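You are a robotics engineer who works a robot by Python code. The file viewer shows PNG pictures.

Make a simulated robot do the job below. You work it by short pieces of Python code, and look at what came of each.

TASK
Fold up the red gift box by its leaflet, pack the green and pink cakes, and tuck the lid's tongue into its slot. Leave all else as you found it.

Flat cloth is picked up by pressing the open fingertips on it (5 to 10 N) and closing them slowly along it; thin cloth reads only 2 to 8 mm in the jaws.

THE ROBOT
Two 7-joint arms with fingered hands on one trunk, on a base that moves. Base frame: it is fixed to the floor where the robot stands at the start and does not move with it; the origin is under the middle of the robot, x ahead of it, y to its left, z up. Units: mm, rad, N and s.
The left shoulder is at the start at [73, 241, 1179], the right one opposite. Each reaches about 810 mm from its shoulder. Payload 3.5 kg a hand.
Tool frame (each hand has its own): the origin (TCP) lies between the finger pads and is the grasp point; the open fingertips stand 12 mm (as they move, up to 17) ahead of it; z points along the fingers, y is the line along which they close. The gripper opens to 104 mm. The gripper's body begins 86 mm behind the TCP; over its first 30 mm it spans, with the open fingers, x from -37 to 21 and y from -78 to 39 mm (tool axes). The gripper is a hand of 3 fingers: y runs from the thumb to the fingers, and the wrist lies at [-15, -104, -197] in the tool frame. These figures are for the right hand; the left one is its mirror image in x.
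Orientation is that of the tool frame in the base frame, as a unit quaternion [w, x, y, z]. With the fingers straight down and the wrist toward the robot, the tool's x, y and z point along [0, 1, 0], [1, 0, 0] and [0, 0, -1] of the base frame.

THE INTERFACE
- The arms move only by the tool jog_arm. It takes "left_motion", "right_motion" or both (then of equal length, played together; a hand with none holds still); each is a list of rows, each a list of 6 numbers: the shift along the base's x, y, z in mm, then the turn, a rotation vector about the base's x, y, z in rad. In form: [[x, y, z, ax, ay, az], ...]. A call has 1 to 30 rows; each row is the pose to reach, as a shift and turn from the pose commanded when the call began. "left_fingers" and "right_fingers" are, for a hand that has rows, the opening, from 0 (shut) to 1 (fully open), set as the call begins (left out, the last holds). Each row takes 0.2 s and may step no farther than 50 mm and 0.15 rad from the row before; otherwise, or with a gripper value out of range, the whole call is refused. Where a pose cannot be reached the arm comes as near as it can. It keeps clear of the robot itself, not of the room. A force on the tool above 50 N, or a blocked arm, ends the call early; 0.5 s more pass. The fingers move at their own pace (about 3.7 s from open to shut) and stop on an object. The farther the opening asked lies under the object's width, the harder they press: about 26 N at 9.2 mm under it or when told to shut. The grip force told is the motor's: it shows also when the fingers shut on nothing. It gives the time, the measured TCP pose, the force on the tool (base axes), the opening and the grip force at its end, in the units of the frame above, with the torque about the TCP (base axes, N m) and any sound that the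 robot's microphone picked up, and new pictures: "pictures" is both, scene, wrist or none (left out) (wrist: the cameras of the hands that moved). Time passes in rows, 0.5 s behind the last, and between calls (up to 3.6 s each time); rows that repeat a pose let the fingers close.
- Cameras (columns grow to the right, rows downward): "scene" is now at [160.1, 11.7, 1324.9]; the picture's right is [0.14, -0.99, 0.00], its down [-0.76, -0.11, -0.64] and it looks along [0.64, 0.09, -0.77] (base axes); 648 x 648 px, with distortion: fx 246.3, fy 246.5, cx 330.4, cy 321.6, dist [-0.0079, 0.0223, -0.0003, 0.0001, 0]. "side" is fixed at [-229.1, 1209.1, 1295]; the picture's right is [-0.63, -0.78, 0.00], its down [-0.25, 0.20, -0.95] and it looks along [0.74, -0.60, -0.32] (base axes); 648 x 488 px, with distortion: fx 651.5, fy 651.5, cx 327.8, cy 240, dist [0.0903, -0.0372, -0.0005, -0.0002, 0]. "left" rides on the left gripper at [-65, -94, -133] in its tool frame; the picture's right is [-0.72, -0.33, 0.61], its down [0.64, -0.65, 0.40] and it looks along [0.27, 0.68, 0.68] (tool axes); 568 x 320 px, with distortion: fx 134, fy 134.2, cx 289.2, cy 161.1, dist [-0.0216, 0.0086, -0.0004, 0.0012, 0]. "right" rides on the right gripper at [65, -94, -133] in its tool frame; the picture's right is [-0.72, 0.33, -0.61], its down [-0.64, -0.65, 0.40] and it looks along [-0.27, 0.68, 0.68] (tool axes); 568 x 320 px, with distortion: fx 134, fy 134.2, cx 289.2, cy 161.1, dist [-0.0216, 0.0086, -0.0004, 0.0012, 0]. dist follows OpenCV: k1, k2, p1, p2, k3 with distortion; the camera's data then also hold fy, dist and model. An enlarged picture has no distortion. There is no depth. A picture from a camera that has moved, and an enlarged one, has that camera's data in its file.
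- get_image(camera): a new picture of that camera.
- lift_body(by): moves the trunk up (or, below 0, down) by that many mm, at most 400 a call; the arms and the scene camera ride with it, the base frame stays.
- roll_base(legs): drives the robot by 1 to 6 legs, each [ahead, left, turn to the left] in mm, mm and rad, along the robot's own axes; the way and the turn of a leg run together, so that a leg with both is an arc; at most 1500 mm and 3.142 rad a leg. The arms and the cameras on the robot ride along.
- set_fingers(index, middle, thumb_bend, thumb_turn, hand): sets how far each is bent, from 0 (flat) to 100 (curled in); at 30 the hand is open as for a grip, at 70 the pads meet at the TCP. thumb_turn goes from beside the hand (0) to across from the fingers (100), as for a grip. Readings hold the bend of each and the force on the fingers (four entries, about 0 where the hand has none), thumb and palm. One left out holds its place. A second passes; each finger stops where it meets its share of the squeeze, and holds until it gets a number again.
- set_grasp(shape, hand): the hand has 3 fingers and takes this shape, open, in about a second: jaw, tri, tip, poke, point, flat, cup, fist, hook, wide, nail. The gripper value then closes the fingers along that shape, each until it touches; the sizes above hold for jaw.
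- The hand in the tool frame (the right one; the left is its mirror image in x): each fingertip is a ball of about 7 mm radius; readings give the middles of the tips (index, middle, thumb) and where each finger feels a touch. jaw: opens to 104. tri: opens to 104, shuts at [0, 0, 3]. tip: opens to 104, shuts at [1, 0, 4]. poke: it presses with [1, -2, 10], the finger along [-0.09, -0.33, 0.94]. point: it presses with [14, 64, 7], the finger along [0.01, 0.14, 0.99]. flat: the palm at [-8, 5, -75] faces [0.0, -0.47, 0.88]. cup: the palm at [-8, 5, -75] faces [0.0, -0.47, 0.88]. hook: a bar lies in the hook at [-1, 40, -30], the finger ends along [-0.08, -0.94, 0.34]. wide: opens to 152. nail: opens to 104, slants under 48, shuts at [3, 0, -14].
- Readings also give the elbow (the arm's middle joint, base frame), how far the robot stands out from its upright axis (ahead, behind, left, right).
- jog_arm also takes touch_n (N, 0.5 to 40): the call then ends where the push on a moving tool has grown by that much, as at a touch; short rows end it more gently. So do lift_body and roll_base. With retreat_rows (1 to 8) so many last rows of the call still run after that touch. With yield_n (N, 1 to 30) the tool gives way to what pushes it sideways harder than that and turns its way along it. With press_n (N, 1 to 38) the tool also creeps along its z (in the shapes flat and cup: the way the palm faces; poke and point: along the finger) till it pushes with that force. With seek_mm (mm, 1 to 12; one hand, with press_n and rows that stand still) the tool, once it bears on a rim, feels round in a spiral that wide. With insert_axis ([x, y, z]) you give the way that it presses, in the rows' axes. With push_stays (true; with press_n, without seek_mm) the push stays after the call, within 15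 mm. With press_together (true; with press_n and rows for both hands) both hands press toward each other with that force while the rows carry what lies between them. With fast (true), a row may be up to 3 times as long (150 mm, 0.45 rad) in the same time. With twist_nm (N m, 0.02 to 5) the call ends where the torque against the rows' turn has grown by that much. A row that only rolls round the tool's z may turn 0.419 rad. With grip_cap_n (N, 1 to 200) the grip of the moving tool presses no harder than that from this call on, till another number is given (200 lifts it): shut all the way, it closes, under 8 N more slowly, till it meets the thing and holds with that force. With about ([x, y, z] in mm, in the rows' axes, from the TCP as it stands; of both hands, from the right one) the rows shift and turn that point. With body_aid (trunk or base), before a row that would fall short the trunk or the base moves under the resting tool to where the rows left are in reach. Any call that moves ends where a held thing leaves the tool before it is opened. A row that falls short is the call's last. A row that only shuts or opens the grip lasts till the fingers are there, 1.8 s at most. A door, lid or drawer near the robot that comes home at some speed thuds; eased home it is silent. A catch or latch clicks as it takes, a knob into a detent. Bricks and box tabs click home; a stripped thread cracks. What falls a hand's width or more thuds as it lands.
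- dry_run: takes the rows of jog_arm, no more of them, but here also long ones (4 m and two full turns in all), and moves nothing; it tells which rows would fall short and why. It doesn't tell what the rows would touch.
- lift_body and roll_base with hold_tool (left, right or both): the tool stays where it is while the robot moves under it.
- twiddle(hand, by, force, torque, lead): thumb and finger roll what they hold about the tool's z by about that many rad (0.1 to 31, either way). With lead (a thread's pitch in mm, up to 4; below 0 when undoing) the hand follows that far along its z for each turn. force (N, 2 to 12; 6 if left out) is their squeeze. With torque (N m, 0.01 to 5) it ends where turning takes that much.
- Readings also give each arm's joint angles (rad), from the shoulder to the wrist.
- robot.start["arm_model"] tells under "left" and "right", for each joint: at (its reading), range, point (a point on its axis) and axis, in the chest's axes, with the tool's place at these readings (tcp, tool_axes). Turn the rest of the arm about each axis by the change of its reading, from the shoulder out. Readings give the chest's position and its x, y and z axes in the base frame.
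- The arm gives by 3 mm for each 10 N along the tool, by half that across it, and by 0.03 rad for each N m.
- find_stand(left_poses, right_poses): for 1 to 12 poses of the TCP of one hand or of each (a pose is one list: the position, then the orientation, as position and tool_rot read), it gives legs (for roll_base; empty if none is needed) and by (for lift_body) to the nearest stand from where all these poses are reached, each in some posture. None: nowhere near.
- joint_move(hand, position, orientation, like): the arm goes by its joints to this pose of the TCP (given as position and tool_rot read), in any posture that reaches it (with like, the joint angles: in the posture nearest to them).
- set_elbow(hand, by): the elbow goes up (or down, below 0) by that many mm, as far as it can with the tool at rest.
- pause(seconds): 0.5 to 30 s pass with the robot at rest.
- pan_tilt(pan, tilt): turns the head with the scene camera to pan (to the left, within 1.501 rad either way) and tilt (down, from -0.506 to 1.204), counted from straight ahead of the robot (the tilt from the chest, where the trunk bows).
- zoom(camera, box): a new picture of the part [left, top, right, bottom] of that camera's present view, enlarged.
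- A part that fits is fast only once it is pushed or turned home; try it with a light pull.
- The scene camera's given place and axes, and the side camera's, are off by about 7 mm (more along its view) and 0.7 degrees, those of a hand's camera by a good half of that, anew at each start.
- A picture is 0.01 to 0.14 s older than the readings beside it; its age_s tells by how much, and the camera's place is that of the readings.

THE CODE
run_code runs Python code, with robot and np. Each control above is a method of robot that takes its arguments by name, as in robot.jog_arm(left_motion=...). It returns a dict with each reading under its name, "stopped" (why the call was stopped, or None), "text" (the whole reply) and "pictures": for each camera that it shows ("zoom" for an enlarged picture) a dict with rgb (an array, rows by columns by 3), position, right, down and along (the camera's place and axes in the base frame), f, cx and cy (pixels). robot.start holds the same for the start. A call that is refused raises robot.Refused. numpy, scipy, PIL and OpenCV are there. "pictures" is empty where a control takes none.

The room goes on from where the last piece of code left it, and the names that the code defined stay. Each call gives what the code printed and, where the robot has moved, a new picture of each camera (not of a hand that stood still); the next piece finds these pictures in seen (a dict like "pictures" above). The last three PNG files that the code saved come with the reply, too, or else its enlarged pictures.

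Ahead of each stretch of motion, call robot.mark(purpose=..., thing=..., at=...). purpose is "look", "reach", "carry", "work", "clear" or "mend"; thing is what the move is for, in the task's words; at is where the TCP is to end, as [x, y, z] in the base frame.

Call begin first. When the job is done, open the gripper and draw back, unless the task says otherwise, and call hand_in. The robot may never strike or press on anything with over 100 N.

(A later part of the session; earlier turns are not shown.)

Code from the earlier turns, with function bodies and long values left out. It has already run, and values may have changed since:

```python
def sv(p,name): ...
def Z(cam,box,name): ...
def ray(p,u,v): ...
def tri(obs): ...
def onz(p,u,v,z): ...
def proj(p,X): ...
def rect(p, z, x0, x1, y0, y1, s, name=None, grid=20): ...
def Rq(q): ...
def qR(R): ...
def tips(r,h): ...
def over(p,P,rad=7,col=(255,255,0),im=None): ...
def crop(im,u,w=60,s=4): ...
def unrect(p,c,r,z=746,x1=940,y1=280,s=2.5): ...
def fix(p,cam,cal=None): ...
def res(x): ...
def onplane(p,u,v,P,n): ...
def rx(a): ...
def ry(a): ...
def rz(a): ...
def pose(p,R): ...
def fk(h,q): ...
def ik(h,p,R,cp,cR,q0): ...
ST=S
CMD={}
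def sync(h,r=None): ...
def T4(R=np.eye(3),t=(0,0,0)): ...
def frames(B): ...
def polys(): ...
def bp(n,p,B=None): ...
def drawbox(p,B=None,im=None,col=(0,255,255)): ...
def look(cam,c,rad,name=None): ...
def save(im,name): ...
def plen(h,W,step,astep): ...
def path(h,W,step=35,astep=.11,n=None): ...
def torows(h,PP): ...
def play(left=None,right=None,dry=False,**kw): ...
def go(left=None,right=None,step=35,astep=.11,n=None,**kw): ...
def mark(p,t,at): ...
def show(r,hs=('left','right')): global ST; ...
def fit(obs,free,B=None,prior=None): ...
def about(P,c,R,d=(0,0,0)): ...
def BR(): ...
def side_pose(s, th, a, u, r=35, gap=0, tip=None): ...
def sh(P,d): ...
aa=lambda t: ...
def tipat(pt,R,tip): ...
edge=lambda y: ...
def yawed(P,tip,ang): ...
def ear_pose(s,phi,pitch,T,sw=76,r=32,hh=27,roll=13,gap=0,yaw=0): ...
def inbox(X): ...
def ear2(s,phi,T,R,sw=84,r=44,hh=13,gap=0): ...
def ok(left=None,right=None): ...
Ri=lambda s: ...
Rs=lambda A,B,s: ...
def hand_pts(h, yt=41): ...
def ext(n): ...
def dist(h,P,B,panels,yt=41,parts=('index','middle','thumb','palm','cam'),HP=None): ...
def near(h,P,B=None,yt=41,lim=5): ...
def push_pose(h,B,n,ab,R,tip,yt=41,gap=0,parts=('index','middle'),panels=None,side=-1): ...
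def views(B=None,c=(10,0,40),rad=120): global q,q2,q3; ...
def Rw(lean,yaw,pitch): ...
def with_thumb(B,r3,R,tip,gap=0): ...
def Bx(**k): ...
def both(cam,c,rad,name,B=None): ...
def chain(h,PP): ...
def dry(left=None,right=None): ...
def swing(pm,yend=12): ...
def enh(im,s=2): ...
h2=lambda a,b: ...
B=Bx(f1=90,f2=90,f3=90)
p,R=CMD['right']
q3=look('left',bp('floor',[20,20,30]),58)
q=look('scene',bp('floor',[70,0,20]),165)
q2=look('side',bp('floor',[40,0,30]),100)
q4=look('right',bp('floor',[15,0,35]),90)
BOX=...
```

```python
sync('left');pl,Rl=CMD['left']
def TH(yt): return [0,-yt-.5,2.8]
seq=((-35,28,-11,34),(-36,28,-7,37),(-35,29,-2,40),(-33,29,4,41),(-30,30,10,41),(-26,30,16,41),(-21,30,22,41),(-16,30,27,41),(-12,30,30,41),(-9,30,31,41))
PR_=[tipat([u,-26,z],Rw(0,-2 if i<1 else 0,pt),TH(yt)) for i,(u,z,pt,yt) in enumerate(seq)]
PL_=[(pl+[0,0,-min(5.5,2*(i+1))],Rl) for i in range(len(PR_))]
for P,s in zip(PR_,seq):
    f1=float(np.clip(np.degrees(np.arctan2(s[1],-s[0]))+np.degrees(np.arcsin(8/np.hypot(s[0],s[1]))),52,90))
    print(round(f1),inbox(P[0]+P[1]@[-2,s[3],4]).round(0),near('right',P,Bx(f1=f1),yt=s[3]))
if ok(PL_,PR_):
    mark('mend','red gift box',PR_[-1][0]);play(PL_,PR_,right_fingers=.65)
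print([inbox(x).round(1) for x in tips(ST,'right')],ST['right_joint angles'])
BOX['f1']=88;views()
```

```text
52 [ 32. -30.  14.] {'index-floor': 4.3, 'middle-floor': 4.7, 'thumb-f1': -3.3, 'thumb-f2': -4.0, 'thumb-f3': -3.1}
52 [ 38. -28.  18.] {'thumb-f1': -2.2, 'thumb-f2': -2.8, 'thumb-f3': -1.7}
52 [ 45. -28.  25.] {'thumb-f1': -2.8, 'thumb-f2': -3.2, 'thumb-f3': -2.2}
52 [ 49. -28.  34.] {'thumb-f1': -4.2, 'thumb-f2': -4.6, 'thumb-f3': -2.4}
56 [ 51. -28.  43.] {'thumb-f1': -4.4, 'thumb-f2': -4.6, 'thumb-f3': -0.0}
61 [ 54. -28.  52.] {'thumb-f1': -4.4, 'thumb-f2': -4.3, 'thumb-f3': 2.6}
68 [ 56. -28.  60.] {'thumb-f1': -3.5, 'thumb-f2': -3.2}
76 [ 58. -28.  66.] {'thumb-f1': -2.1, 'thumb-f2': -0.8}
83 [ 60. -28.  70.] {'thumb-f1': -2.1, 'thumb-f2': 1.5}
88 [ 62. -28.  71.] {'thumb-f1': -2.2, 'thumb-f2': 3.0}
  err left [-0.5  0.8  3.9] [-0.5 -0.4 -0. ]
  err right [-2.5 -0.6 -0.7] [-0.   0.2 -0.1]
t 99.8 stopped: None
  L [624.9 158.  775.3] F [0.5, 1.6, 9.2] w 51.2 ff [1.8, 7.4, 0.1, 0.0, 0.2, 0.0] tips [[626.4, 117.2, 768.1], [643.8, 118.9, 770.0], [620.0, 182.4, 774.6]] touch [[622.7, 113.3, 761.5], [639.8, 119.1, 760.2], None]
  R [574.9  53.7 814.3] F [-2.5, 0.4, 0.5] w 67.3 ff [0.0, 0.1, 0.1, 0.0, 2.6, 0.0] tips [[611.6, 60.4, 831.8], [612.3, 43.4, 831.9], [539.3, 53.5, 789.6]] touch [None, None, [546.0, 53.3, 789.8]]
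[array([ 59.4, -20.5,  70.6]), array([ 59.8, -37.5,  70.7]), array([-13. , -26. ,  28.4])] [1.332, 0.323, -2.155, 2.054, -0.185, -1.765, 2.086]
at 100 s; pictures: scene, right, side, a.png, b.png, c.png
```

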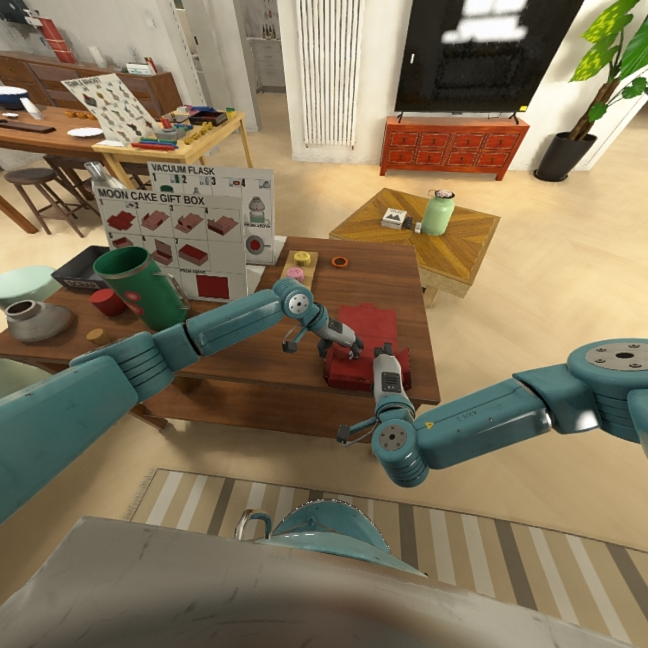

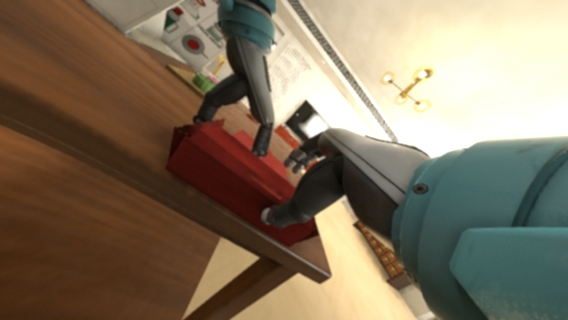

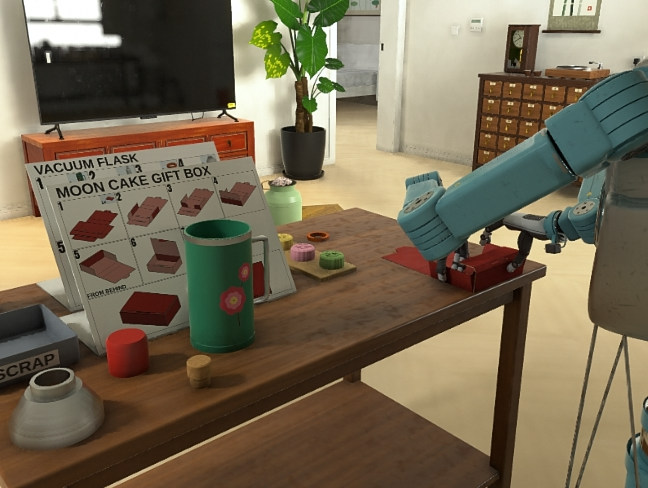

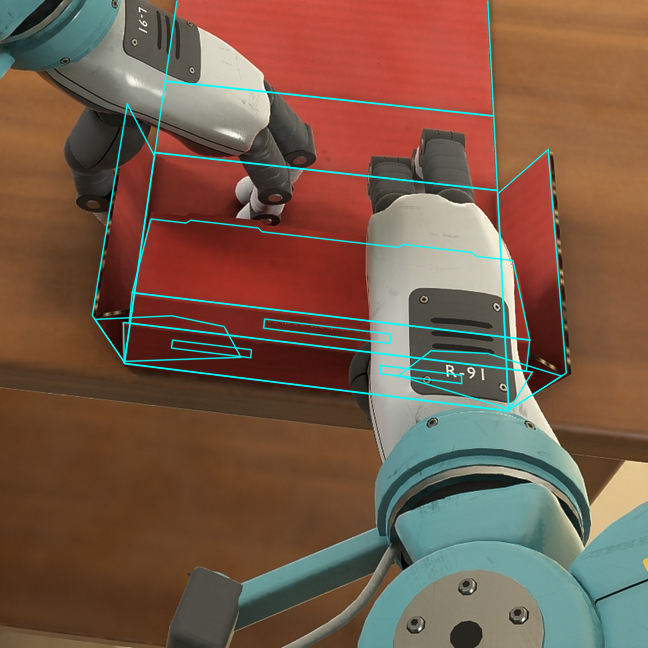

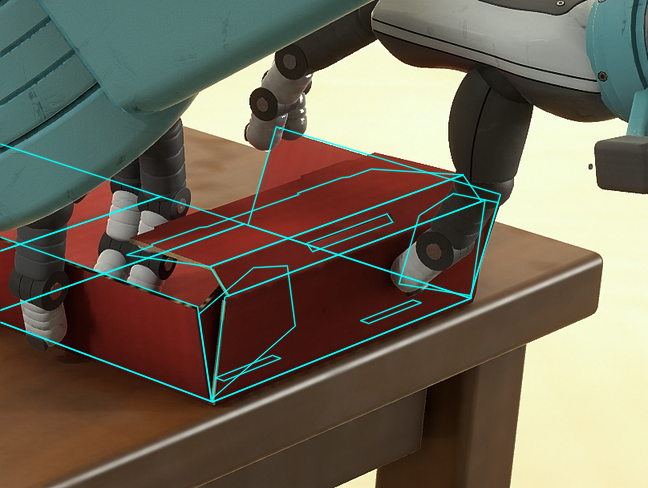

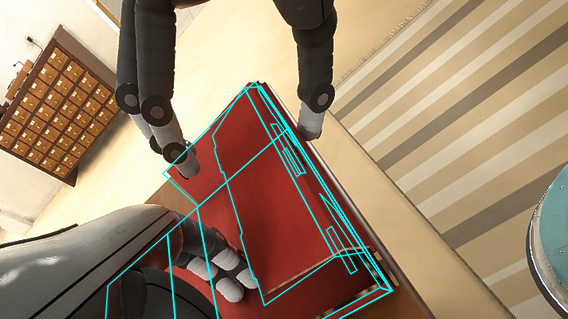

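```python
seq=((-9.5,31,38),(-9.5,31,35),(-9.5,30,32),(-9,29,29.5),(-8.5,27,27),(-8,24,26.3),(-7.5,19,26.3),(-7.5,13,26.3),(-7.5,7,26.3),(-7.5,1,26.3),(-8,-4,26.3))
PR_=[tipat([u,-26,30],Rw(0,0,pt),TH(yt)) for u,pt,yt in seq]
print([inbox(P[0]+P[1]@[-2,s[2],4]).round(0).tolist() for P,s in zip(PR_,seq)])
if ok(right=PR_):
    mark('mend','red gift box',PR_[-1][0]);play(right=PR_,right_fingers=.36)
print([inbox(x).round(1) for x in tips(ST,'right')],ST['right_joint angles'])
BOX.update(f1=90,f2=75,f3=58,sL=86,sR=86);views(rad=100)
```

```text
[[57.0, -28.0, 68.0], [52.0, -28.0, 65.0], [47.0, -28.0, 61.0], [44.0, -28.0, 58.0], [41.0, -28.0, 54.0], [41.0, -28.0, 51.0], [43.0, -28.0, 46.0], [45.0, -28.0, 41.0], [45.0, -28.0, 35.0], [46.0, -28.0, 30.0], [45.0, -28.0, 25.0]]
t 103.0 stopped: stopped in row 11 (right hand): the held thing left the tool; the commanded pose is now the measured one
  L [626.1 156.9 776.1] F [0.8, 0.7, 2.7] w 50.4 ff [0.0, 2.0, 0.0, 0.0, 0.4, 0.1] tips [[627.3, 116.3, 769.7], [645.6, 116.6, 769.1], [621.1, 181.3, 775.4]] touch [None, [641.4, 115.6, 761.7], [619.7, 180.2, 803.2]]
  R [571.6  54.7 790.9] F [-0.8, -0.6, 0.6] w 36.9 ff [0.0, 0.0, 0.0, 0.0, 0.7, 0.1] tips [[597.0, 61.4, 785.4], [597.9, 44.4, 786.2], [544.9, 52.7, 789.5]] touch [None, None, [551.3, 53.7, 791.8]]
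[array([ 44.8, -19.3,  24.2]), array([ 45.4, -36.3,  25. ]), array([ -7.4, -26.9,  28.3])] [1.431, 0.414, -1.902, 1.962, 0.539, -1.367, 1.792]
at 103 s; pictures: scene, right, side, a.png, b.png, c.png
```

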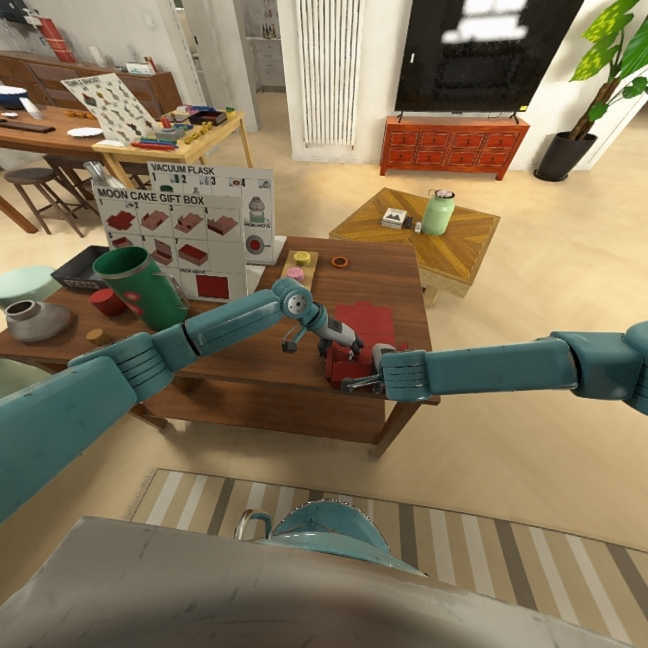

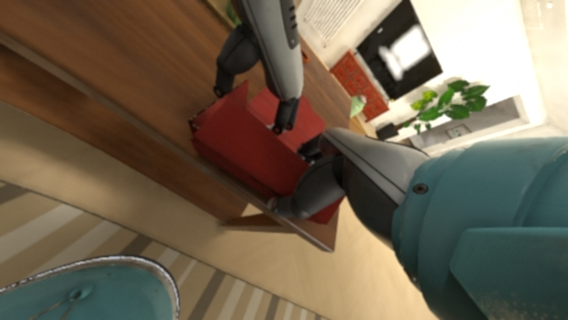

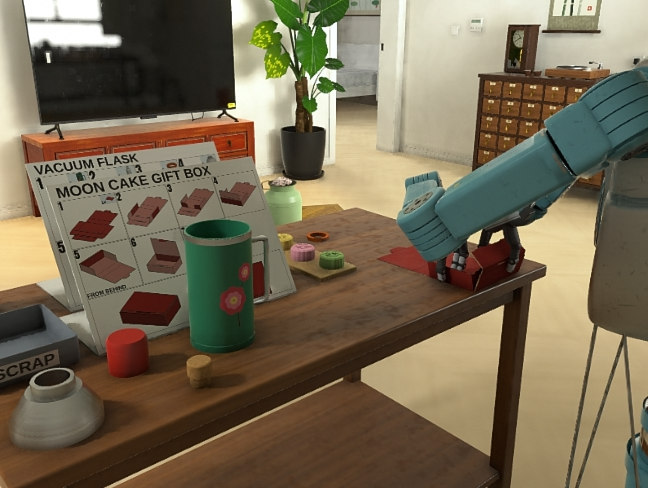

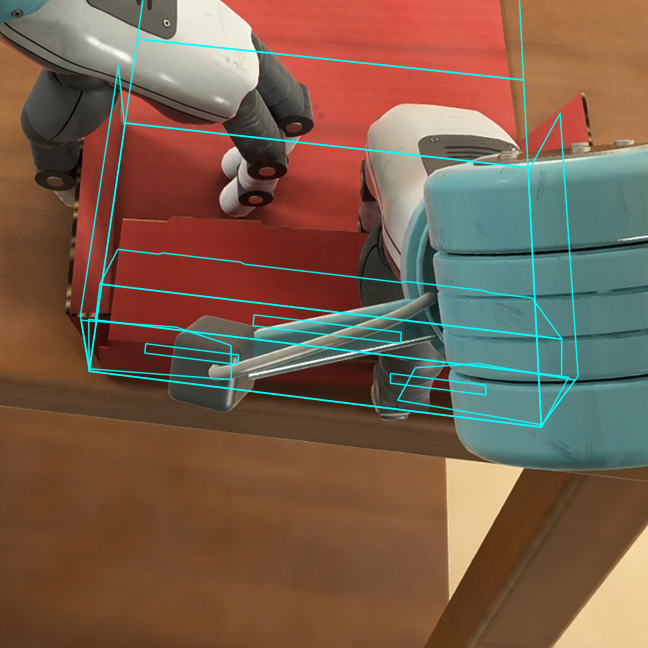

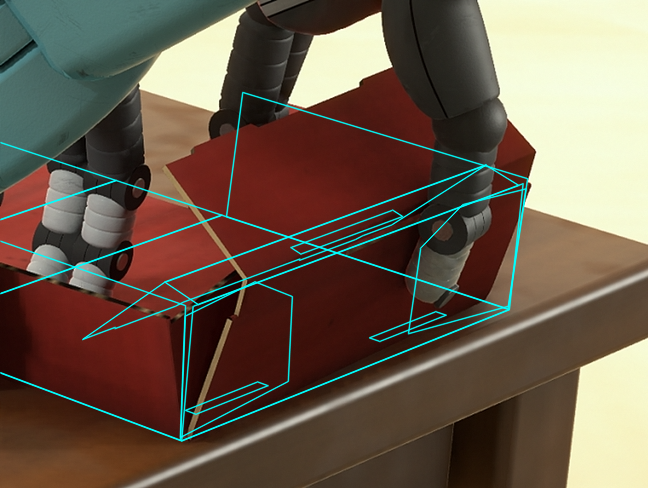

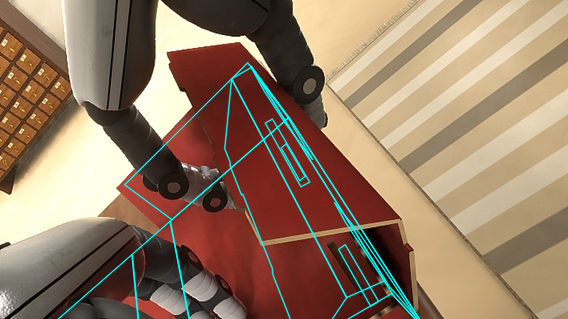

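```python
q=look('scene',bp('floor',[90,0,20]),175);sv(q,'a.png')
q2=look('side',bp('floor',[40,0,30]),100);sv(q2,'b.png')
q3=look('left',bp('floor',[15,60,35]),50);q4=look('right',bp('floor',[15,0,35]),100);save(np.vstack([enh(q3['rgb']),enh(q4['rgb'])]),'c.png')
```

```text
at 103 s; pictures: a.png, b.png, c.png
```

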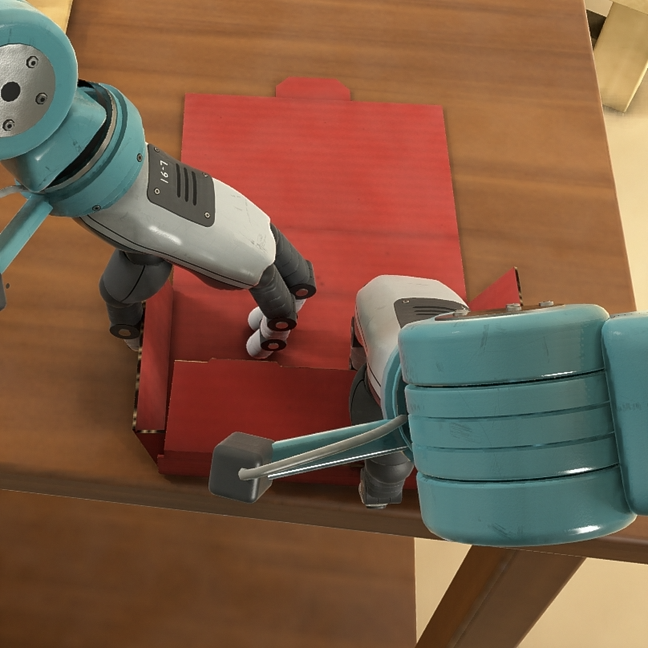

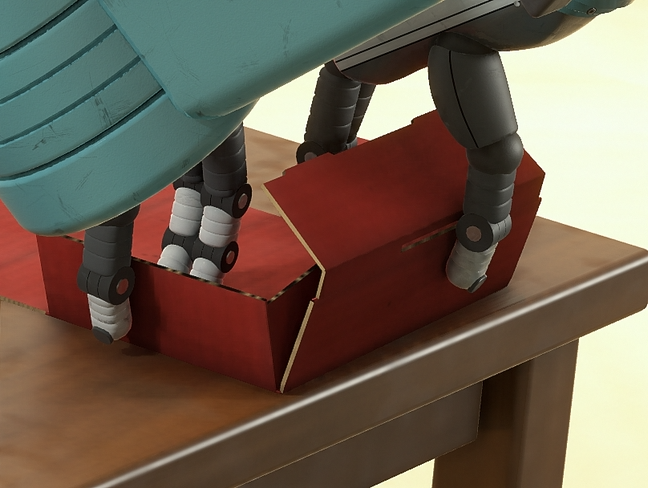

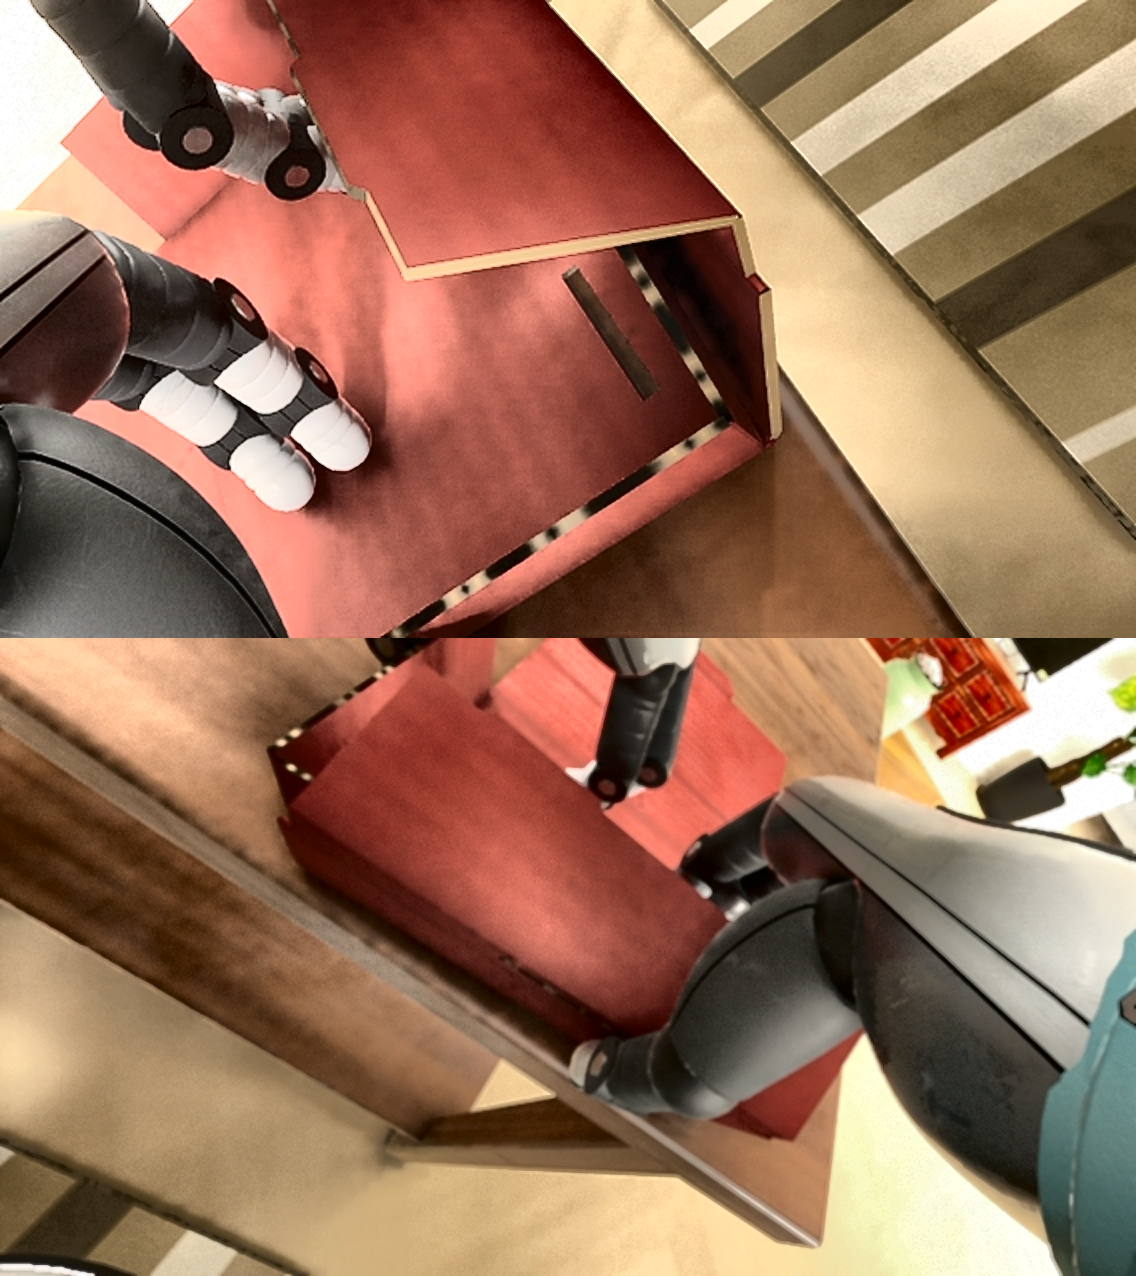

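```python
BOX=fit([(q,'b2',(110.5,86.5,.8),(185,94)),(q,'b2',(110.5,-86.5,.8),(442,105)),(q,'f3',(-42.8,81),(175,360)),(q,'sL',(.5,45),(134,429)),(q,'sR',(114,-45),(516,266)),
(q2,'f1',(0,86),(281,392)),(q2,'f1',(-44,86),(313,300)),(q2,'f3',(0,84),(323,270)),(q2,'f3',(-42.8,81),(265,184)),(q2,'f1',(-44,-86),(541,200)),(q2,'f3',(0,-84,-.8),(545,174)),(q2,'sL',(.5,45),(267,302))],['x','y','yaw','f1','f2','f3','sL','sR'],Bx(f1=70,f2=5,f3=65,sL=70,sR=70,yaw=6))
save(drawbox(q),'a.png');save(drawbox(q2),'b.png')
print([inbox(bp('f3',p)).round(1) for p in([0,0,0],[-42.8,0,0])],inbox(bp('f2',[0,0,0])).round(1),[inbox(x).round(1) for x in tips(ST,'right')],[inbox(x).round(1) for x in tips(ST,'left')],near('right',CMD['right'],yt=26.5))
```

```text
{'x': 559.0, 'y': 75.6, 'yaw': 4.9, 'f1': 73.4, 'f2': 8.2, 'f3': 59.6, 'sL': 73.0, 'sR': 67.0} res [-0.4 -1.3  0.7 -0.2 -1.1  0.3 -1.   0.9 -0.1  0.3 -0.4 -1.   0.9 -0.
  0.8 -0.4 -0.8 -0.7 -0.3 -0.3  0.6 -1.2  0.3 -1.7]
[array([-14.5,   0. ,  55.3]), array([18.9,  0. , 82.1])] [-12.6   0.   42.2] [array([ 36.6, -17.5,  24.2]), array([ 36. , -34.5,  25. ]), array([-16. , -21.6,  28.3])] [array([71.5, 34.7,  8.5]), array([89.8, 33.3,  7.9]), array([70.9, 99.9, 14.2])] {'thumb-f1': -5.6, 'thumb-f2': -7.0, 'thumb-f3': -6.0}
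at 103 s; pictures: a.png, b.png
```

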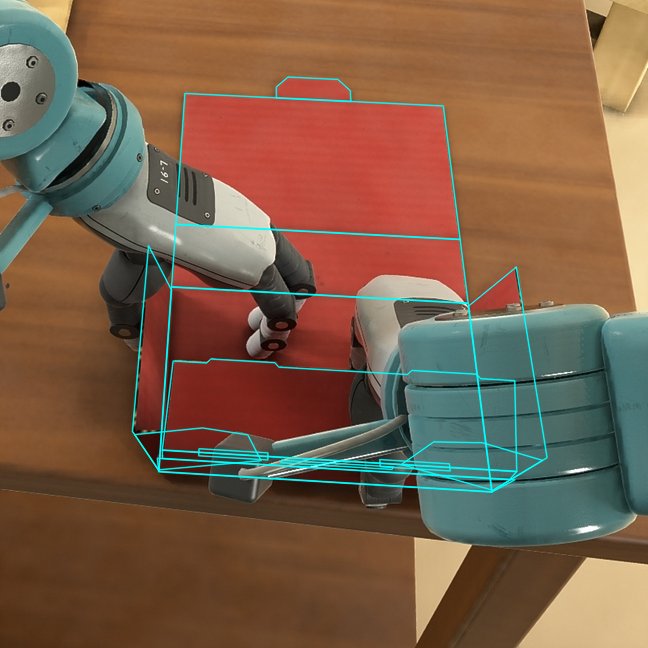

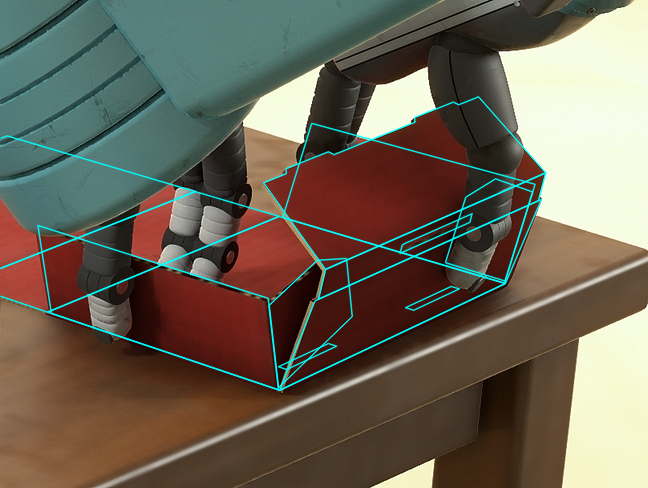

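```python
pl,Rl=CMD['left']
seq=((-21,34,-3,-3),(-27,46,-1,-2),(-33,60,3,-1),(-39,72,8,0),(-46,81,14,0),(-55,85,20,0),(-66,85,26,0),(-76,80,31,0),(-83,73,35,0))
PR_=[tipat([u,-23,z],Rw(0,yw+pt*.35,pt),TH(26.3)) for u,z,pt,yw in seq]
PL_=[(pl+[0,0,-min(7,2.5*(i+1))],Rl) for i in range(len(PR_))]
print(dry(PL_,PR_));chain('right',PR_[::2])
```

```text
every row is in reach
[ 1.44  0.43 -1.9   2.    0.53 -1.39  1.81] 0.0 0.52 [ 475. -230. 1089.]
[ 1.47  0.46 -1.93  2.15  0.42 -1.46  1.83] 0.0 0.37 [ 475. -239. 1098.]
[ 1.47  0.48 -2.01  2.31  0.16 -1.58  1.88] 0.0 0.21 [ 472. -245. 1096.]
[ 1.39  0.48 -2.14  2.4  -0.22 -1.71  1.9 ] 0.0 0.12 [ 462. -247. 1072.]
[ 1.21  0.53 -2.19  2.37 -0.6  -1.72  1.82] 0.0 0.14 [ 432. -262. 1030.]
at 103 s; pictures: scene, side
```

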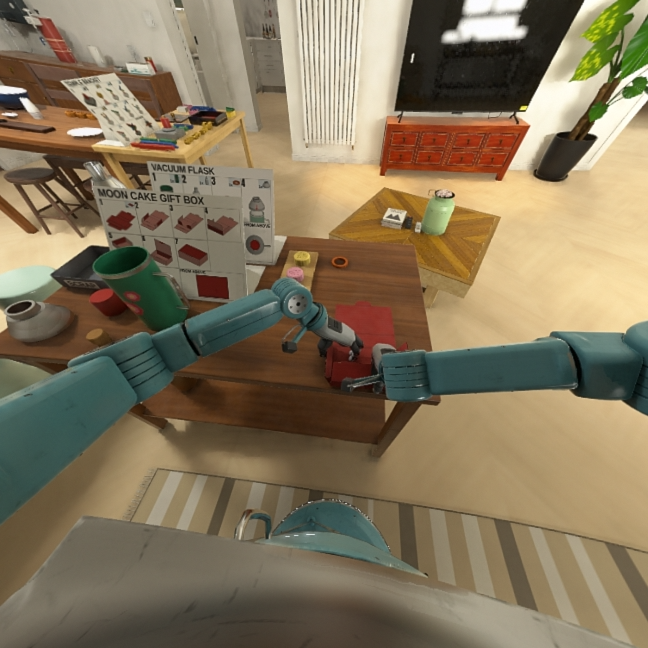

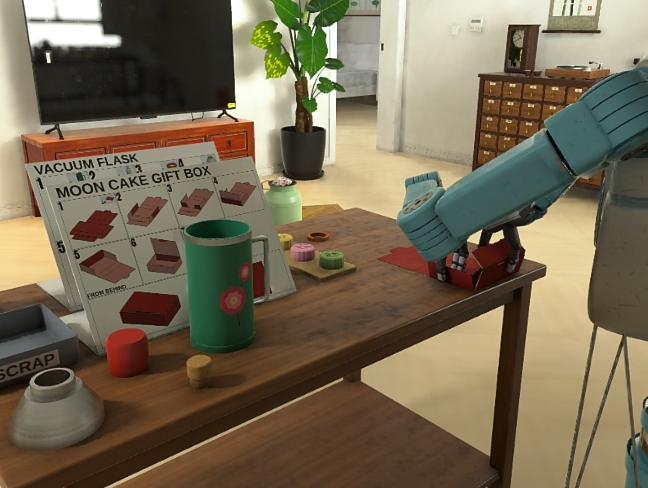

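```python
mark('mend','red gift box',PR_[-1][0])
play(PL_[:5],PR_[:5],right_fingers=.37)
if not ST['stopped']:
    play(right=[tipat([u,-23,z],Rw(0,pt*.25,pt),TH(yt)) for u,z,pt,yt in((-55,85,20,24),(-65,83,25,22),(-74,77,29,21.5),(-80,70,32,21.5))],right_fingers=.27)
print([inbox(x).round(1) for x in tips(ST,'right')],ST['right_fingertips'])
BOX['f1']=50;views(rad=110,c=(0,0,40))
```

```text
t 104.3 stopped: stopped in row 3 (left hand): the held thing left the tool; the commanded pose is now the measured one
  L [627.5 156.9 776.2] F [-0.6, -0.1, 1.3] w 48.8 ff [0.0, 1.9, 0.1, 0.0, 0.6, 0.0] tips [[628.7, 116.2, 770.3], [645.8, 116.7, 769.9], [622.7, 179.5, 774.5]] touch [None, [642.4, 116.1, 761.7], [620.4, 179.6, 803.3]]
  R [559.4  50.2 810.5] F [-1.0, -0.1, 0.1] w 36.6 ff [0.1, 0.1, 0.0, 0.0, 0.3, 0.0] tips [[584.8, 57.6, 806.1], [586.1, 40.6, 806.8], [532.5, 49.1, 807.4]] touch [None, None, [539.2, 48.8, 810.9]]
[array([ 24.1, -20.2,  44.9]), array([ 24. , -37.2,  45.6]), array([-28.8, -24.2,  46.2])] [[6.2, 25.8, 4.0], [-10.8, 26.3, 3.2], [0.1, -26.9, 3.6]]
at 104 s; pictures: scene, right, side, a.png, b.png, c.png
```

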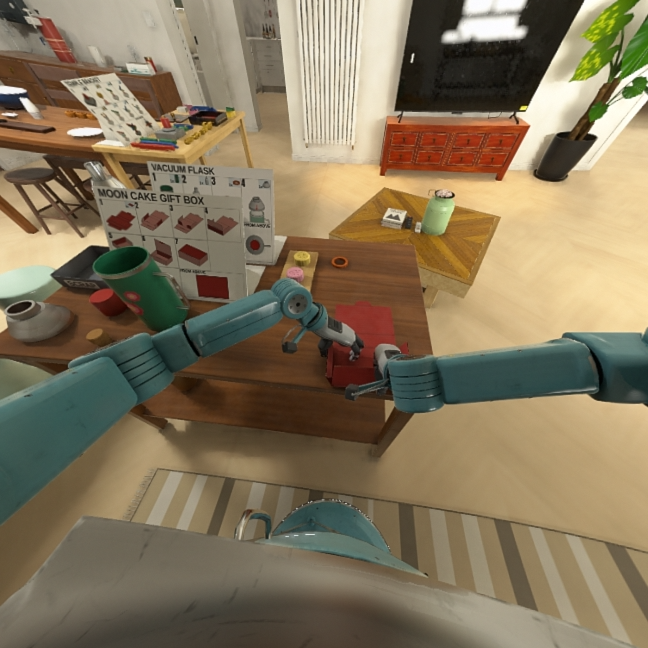

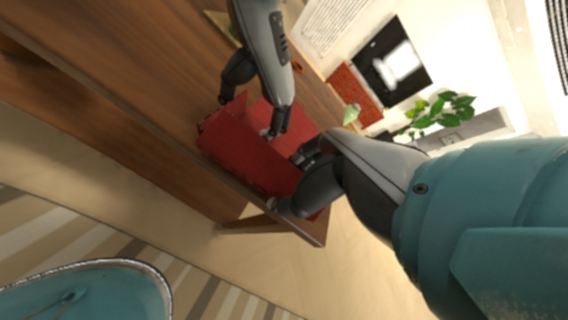

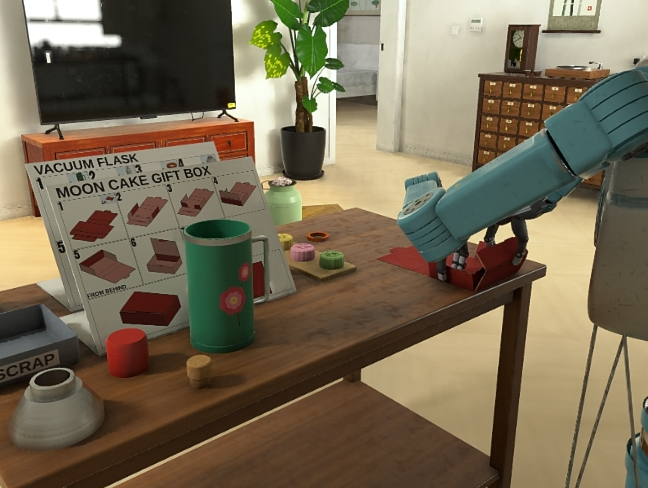

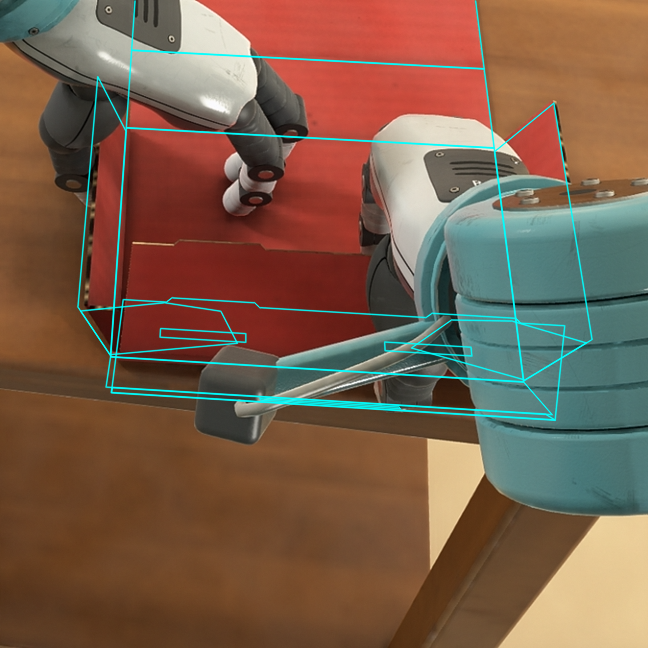

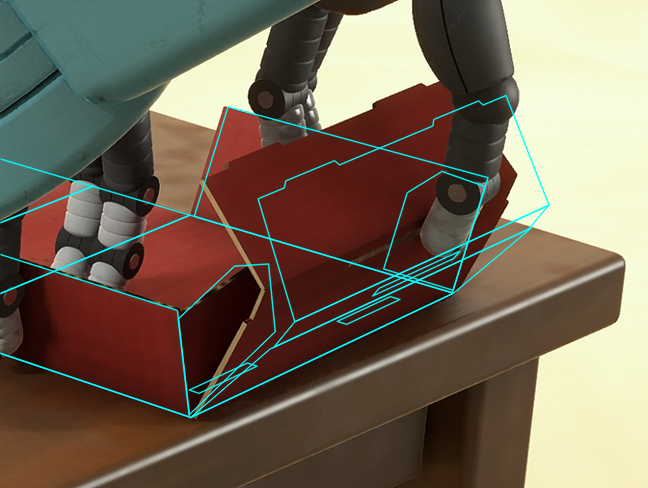

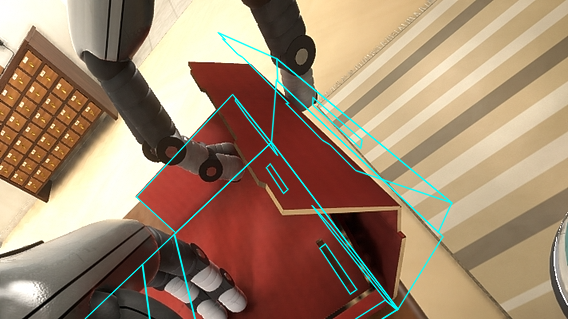

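```python
mark('mend','red gift box',PR_[-1][0])
show(robot.set_fingers(thumb_bend=46,hand='left'))
pl,Rl=CMD['left'];PL_=[(pl+[0,0,-z],Rl) for z in(3,5.5,7)]
play(PL_,PR_[2:5])
if not ST['stopped']:
    play(right=[tipat([u,-23,z],Rw(0,pt*.25,pt),TH(yt)) for u,z,pt,yt in((-55,85,20,24),(-65,83,25,22),(-74,77,29,21.5),(-80,70,32,21.5))],right_fingers=.27)
print([inbox(x).round(1) for x in tips(ST,'right')],ST['right_fingertips'])
BOX['f1']=52;views(rad=110,c=(0,0,40))
```

```text
t 105.5 stopped: None left_mean force=[-0.01, 0.57, 2.34] right_mean force=[-0.52, -0.21, -0.04]
  L [627.5 156.8 776.3] F [0.1, 0.5, 2.1] w 65.1 ff [0.0, 1.9, 0.1, 0.0, 0.0, 0.1] tips [[628.7, 116.1, 770.4], [645.8, 116.6, 769.9], [621.5, 196.1, 775.2]] touch [None, [641.9, 116.3, 762.6], None]
  R [559.3  50.3 810.4] F [1.3, -0.8, -0.3] w 37.5 ff [0.0, 0.0, 0.0, 0.1, 0.3, 0.0] tips [[584.7, 57.7, 806.0], [586.0, 40.7, 806.7], [531.4, 49.3, 808.8]] touch [None, None, [538.0, 49.5, 810.2]]
  err left [ 2.1 -3.5  6.1] [-0.9 -0.3 -0.2]
  err right [-0.3  0.4  1.5] [-0.2 -0.2 -0.1]
t 106.7 stopped: None
  L [629.6 153.4 775.3] F [-2.1, 2.4, 12.3] w 64.6 ff [2.8, 9.4, 0.0, 0.0, 0.1, 0.0] tips [[629.9, 113.2, 771.2], [648.1, 115.1, 771.6], [623.7, 192.7, 773.5]] touch [[627.5, 109.7, 762.9], [643.0, 114.3, 763.8], None]
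  R [539.8  53.5 852.9] F [-0.8, 0.4, -0.3] w 37.9 ff [0.1, 0.0, 0.1, 0.0, 0.0, 0.0] tips [[564.4, 64.0, 855.3], [567.5, 47.3, 856.3], [514.4, 49.4, 842.9]] touch []
  err right [0.8 0.2 0.7] [-0.1 -0.1 -0.2]
t 108.4 stopped: None
  L [629.6 153.4 775.3] F [-2.0, 1.0, 12.1] w 64.6 ff [3.2, 9.1, 0.0, 0.1, 0.1, 0.1] tips [[629.9, 113.2, 771.2], [648.1, 115.1, 771.6], [623.7, 192.7, 773.5]] touch [[627.0, 109.6, 762.4], [644.1, 114.6, 763.5], None]
  R [498.8  49.9 845.9] F [-0.4, -1.3, 0.8] w 27.2 ff [0.0, 0.0, 0.1, 0.0, 0.0, 0.0] tips [[517.4, 59.5, 853.9], [520.8, 43.6, 853.2], [482.0, 46.5, 831.3]] touch []
[array([-42.9, -12.5,  92.7]), array([-40.8, -28.6,  92. ]), array([-79.3, -22.4,  70.1])] [[5.3, 21.4, 4.0], [-11.0, 20.9, 4.5], [0.4, -22.3, 3.3]]
at 108 s; pictures: scene, right, left, side, a.png, b.png, c.png
```

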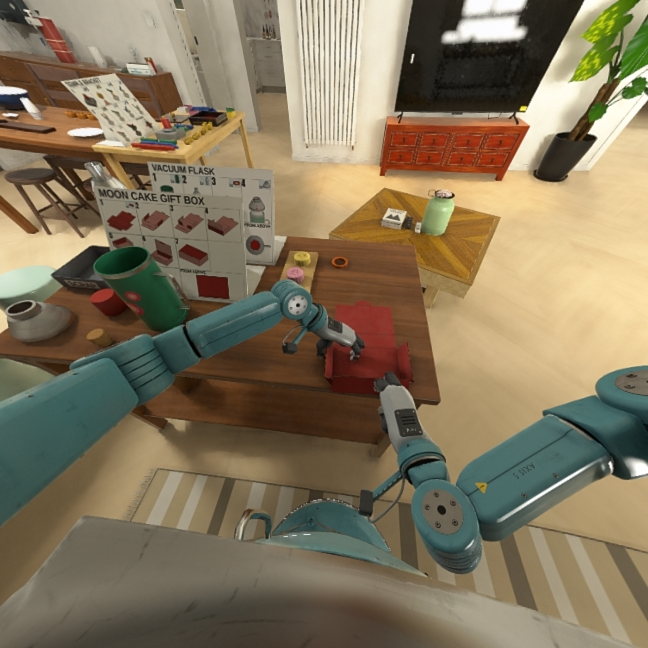

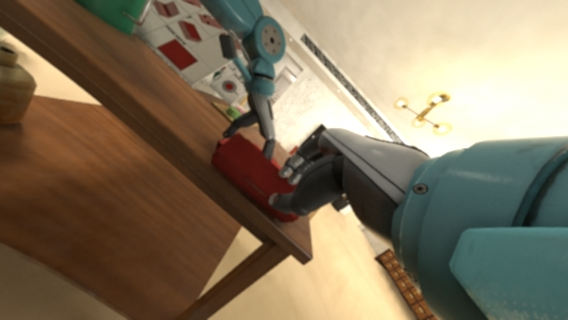

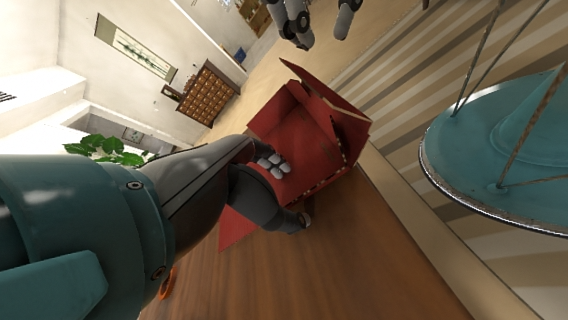

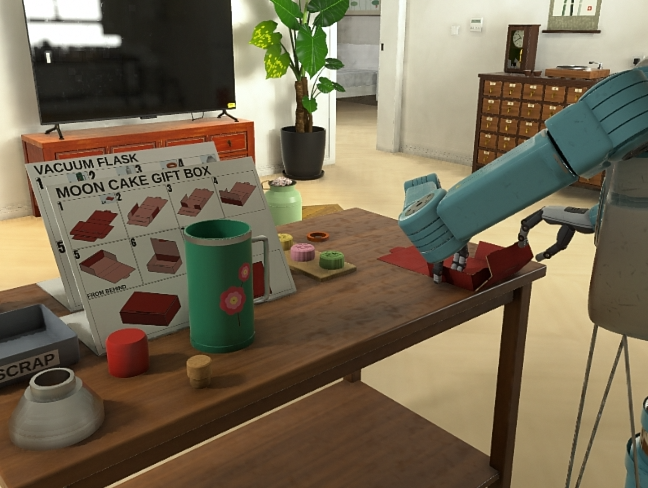

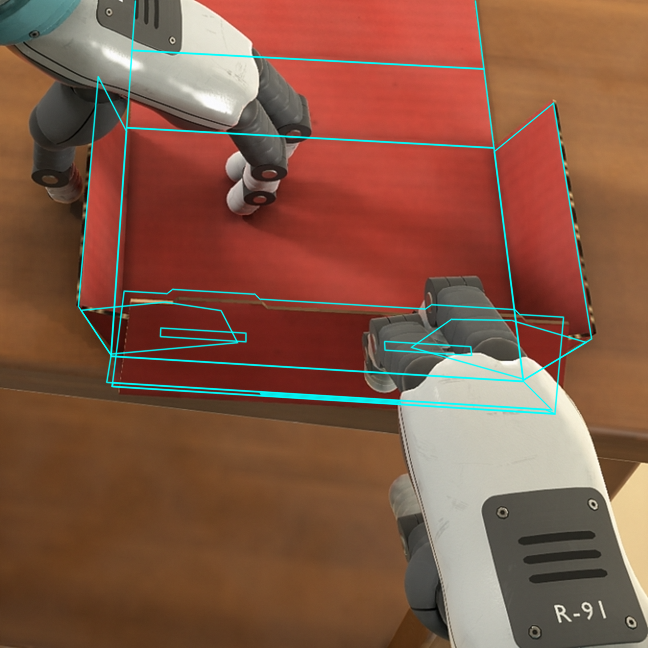

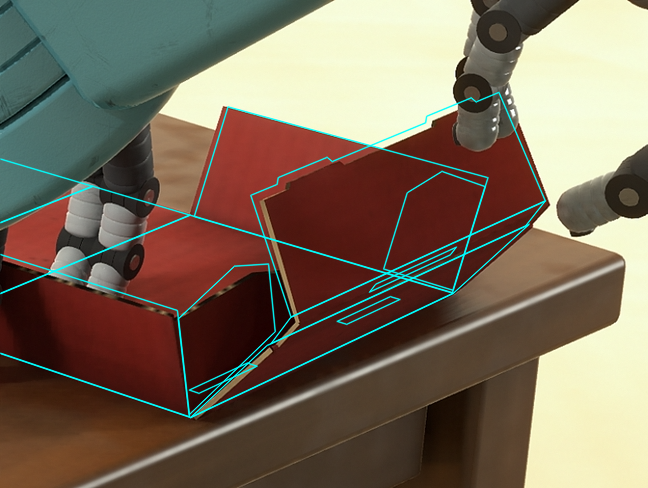

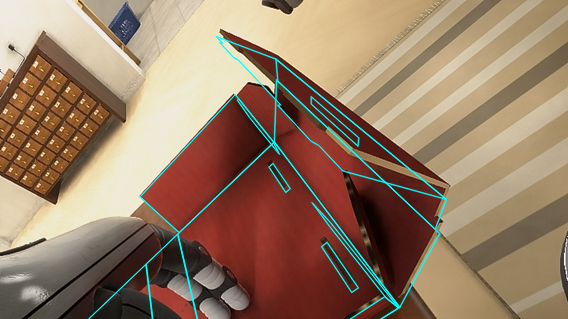

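```python
BOX.update(f1=48,f2=8,f3=63,y=74.8)
RC=[-2.8,21.2,4.2]
def flap_tip(f1,f2,f3,r3,off=8.3): return inbox(bp('f3',[-r3,-22,-off],Bx(f1=f1,f2=f2,f3=f3)))
seq=[((48,8,63,32,16),32,8),((48,8,63,24,11),32,7),((50,10,64,22),32,6),((55,15,68,22),32,5),((60,24,74,22),33,3),((67,30,76,22),34,2),((75,35,78,22),34,1),((82,39,79,22),32,0),((87,44,80,22),28,0),((88,53,80,22),24,0),((88,63,77,24),18,0),((88,72,72,26),11,0)]
PR_=[tipat(flap_tip(*a),Rw(0,yw,pt),RC) for a,pt,yw in seq]
print([(inbox(P[0]+P[1]@RC)[::2].round(0).tolist(),inbox(P[0]+P[1]@[0,-22.3,3.3])[::2].round(0).tolist()) for P in PR_])
if ok(right=PR_) and max(inbox(P[0]+P[1]@[0,-22.3,3.3])[0] for P in PR_)<-6:
    mark('mend','red gift box',PR_[-1][0]);play(right=PR_)
print([inbox(x).round(1) for x in tips(ST,'right')])
BOX.update(f1=86,f2=72,f3=72,sL=84,sR=84);views(rad=100)
```

```text
[([-35.0, 79.0], [-73.0, 57.0]), ([-35.0, 70.0], [-72.0, 48.0]), ([-30.0, 68.0], [-67.0, 46.0]), ([-19.0, 69.0], [-56.0, 47.0]), ([-6.0, 67.0], [-43.0, 44.0]), ([5.0, 65.0], [-31.0, 41.0]), ([16.0, 60.0], [-21.0, 37.0]), ([24.0, 55.0], [-13.0, 33.0]), ([30.0, 50.0], [-9.0, 30.0]), ([31.0, 44.0], [-9.0, 27.0]), ([32.0, 38.0], [-9.0, 26.0]), ([34.0, 33.0], [-9.0, 26.0])]
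  err right [ 1.8 -0.8  3. ] [-0.1 -0.3 -0. ]
t 111.3 stopped: None
  L [629.6 153.3 775.3] F [-1.4, 1.5, 12.2] w 64.6 ff [2.9, 9.3, 0.0, 0.0, 0.1, 0.0] tips [[629.9, 113.1, 771.2], [648.2, 115.0, 771.6], [623.7, 192.5, 773.5]] touch [[627.4, 109.5, 763.0], [643.4, 114.8, 763.6], None]
  R [574.3  55.9 797.4] F [-0.3, -1.0, 4.3] w 30.6 ff [1.3, 5.2, 0.0, 0.0, 1.9, 0.1] tips [[595.5, 63.0, 797.7], [597.2, 47.1, 798.6], [551.8, 53.8, 789.4]] touch [[591.6, 63.3, 793.7], [596.0, 43.0, 790.9], [558.7, 54.7, 789.7]]
[array([ 35.4, -14.9,  36.5]), array([ 35.7, -30.9,  37.4]), array([ -9. , -20.3,  28.2])]
at 111 s; pictures: scene, right, side, a.png, b.png, c.png
```

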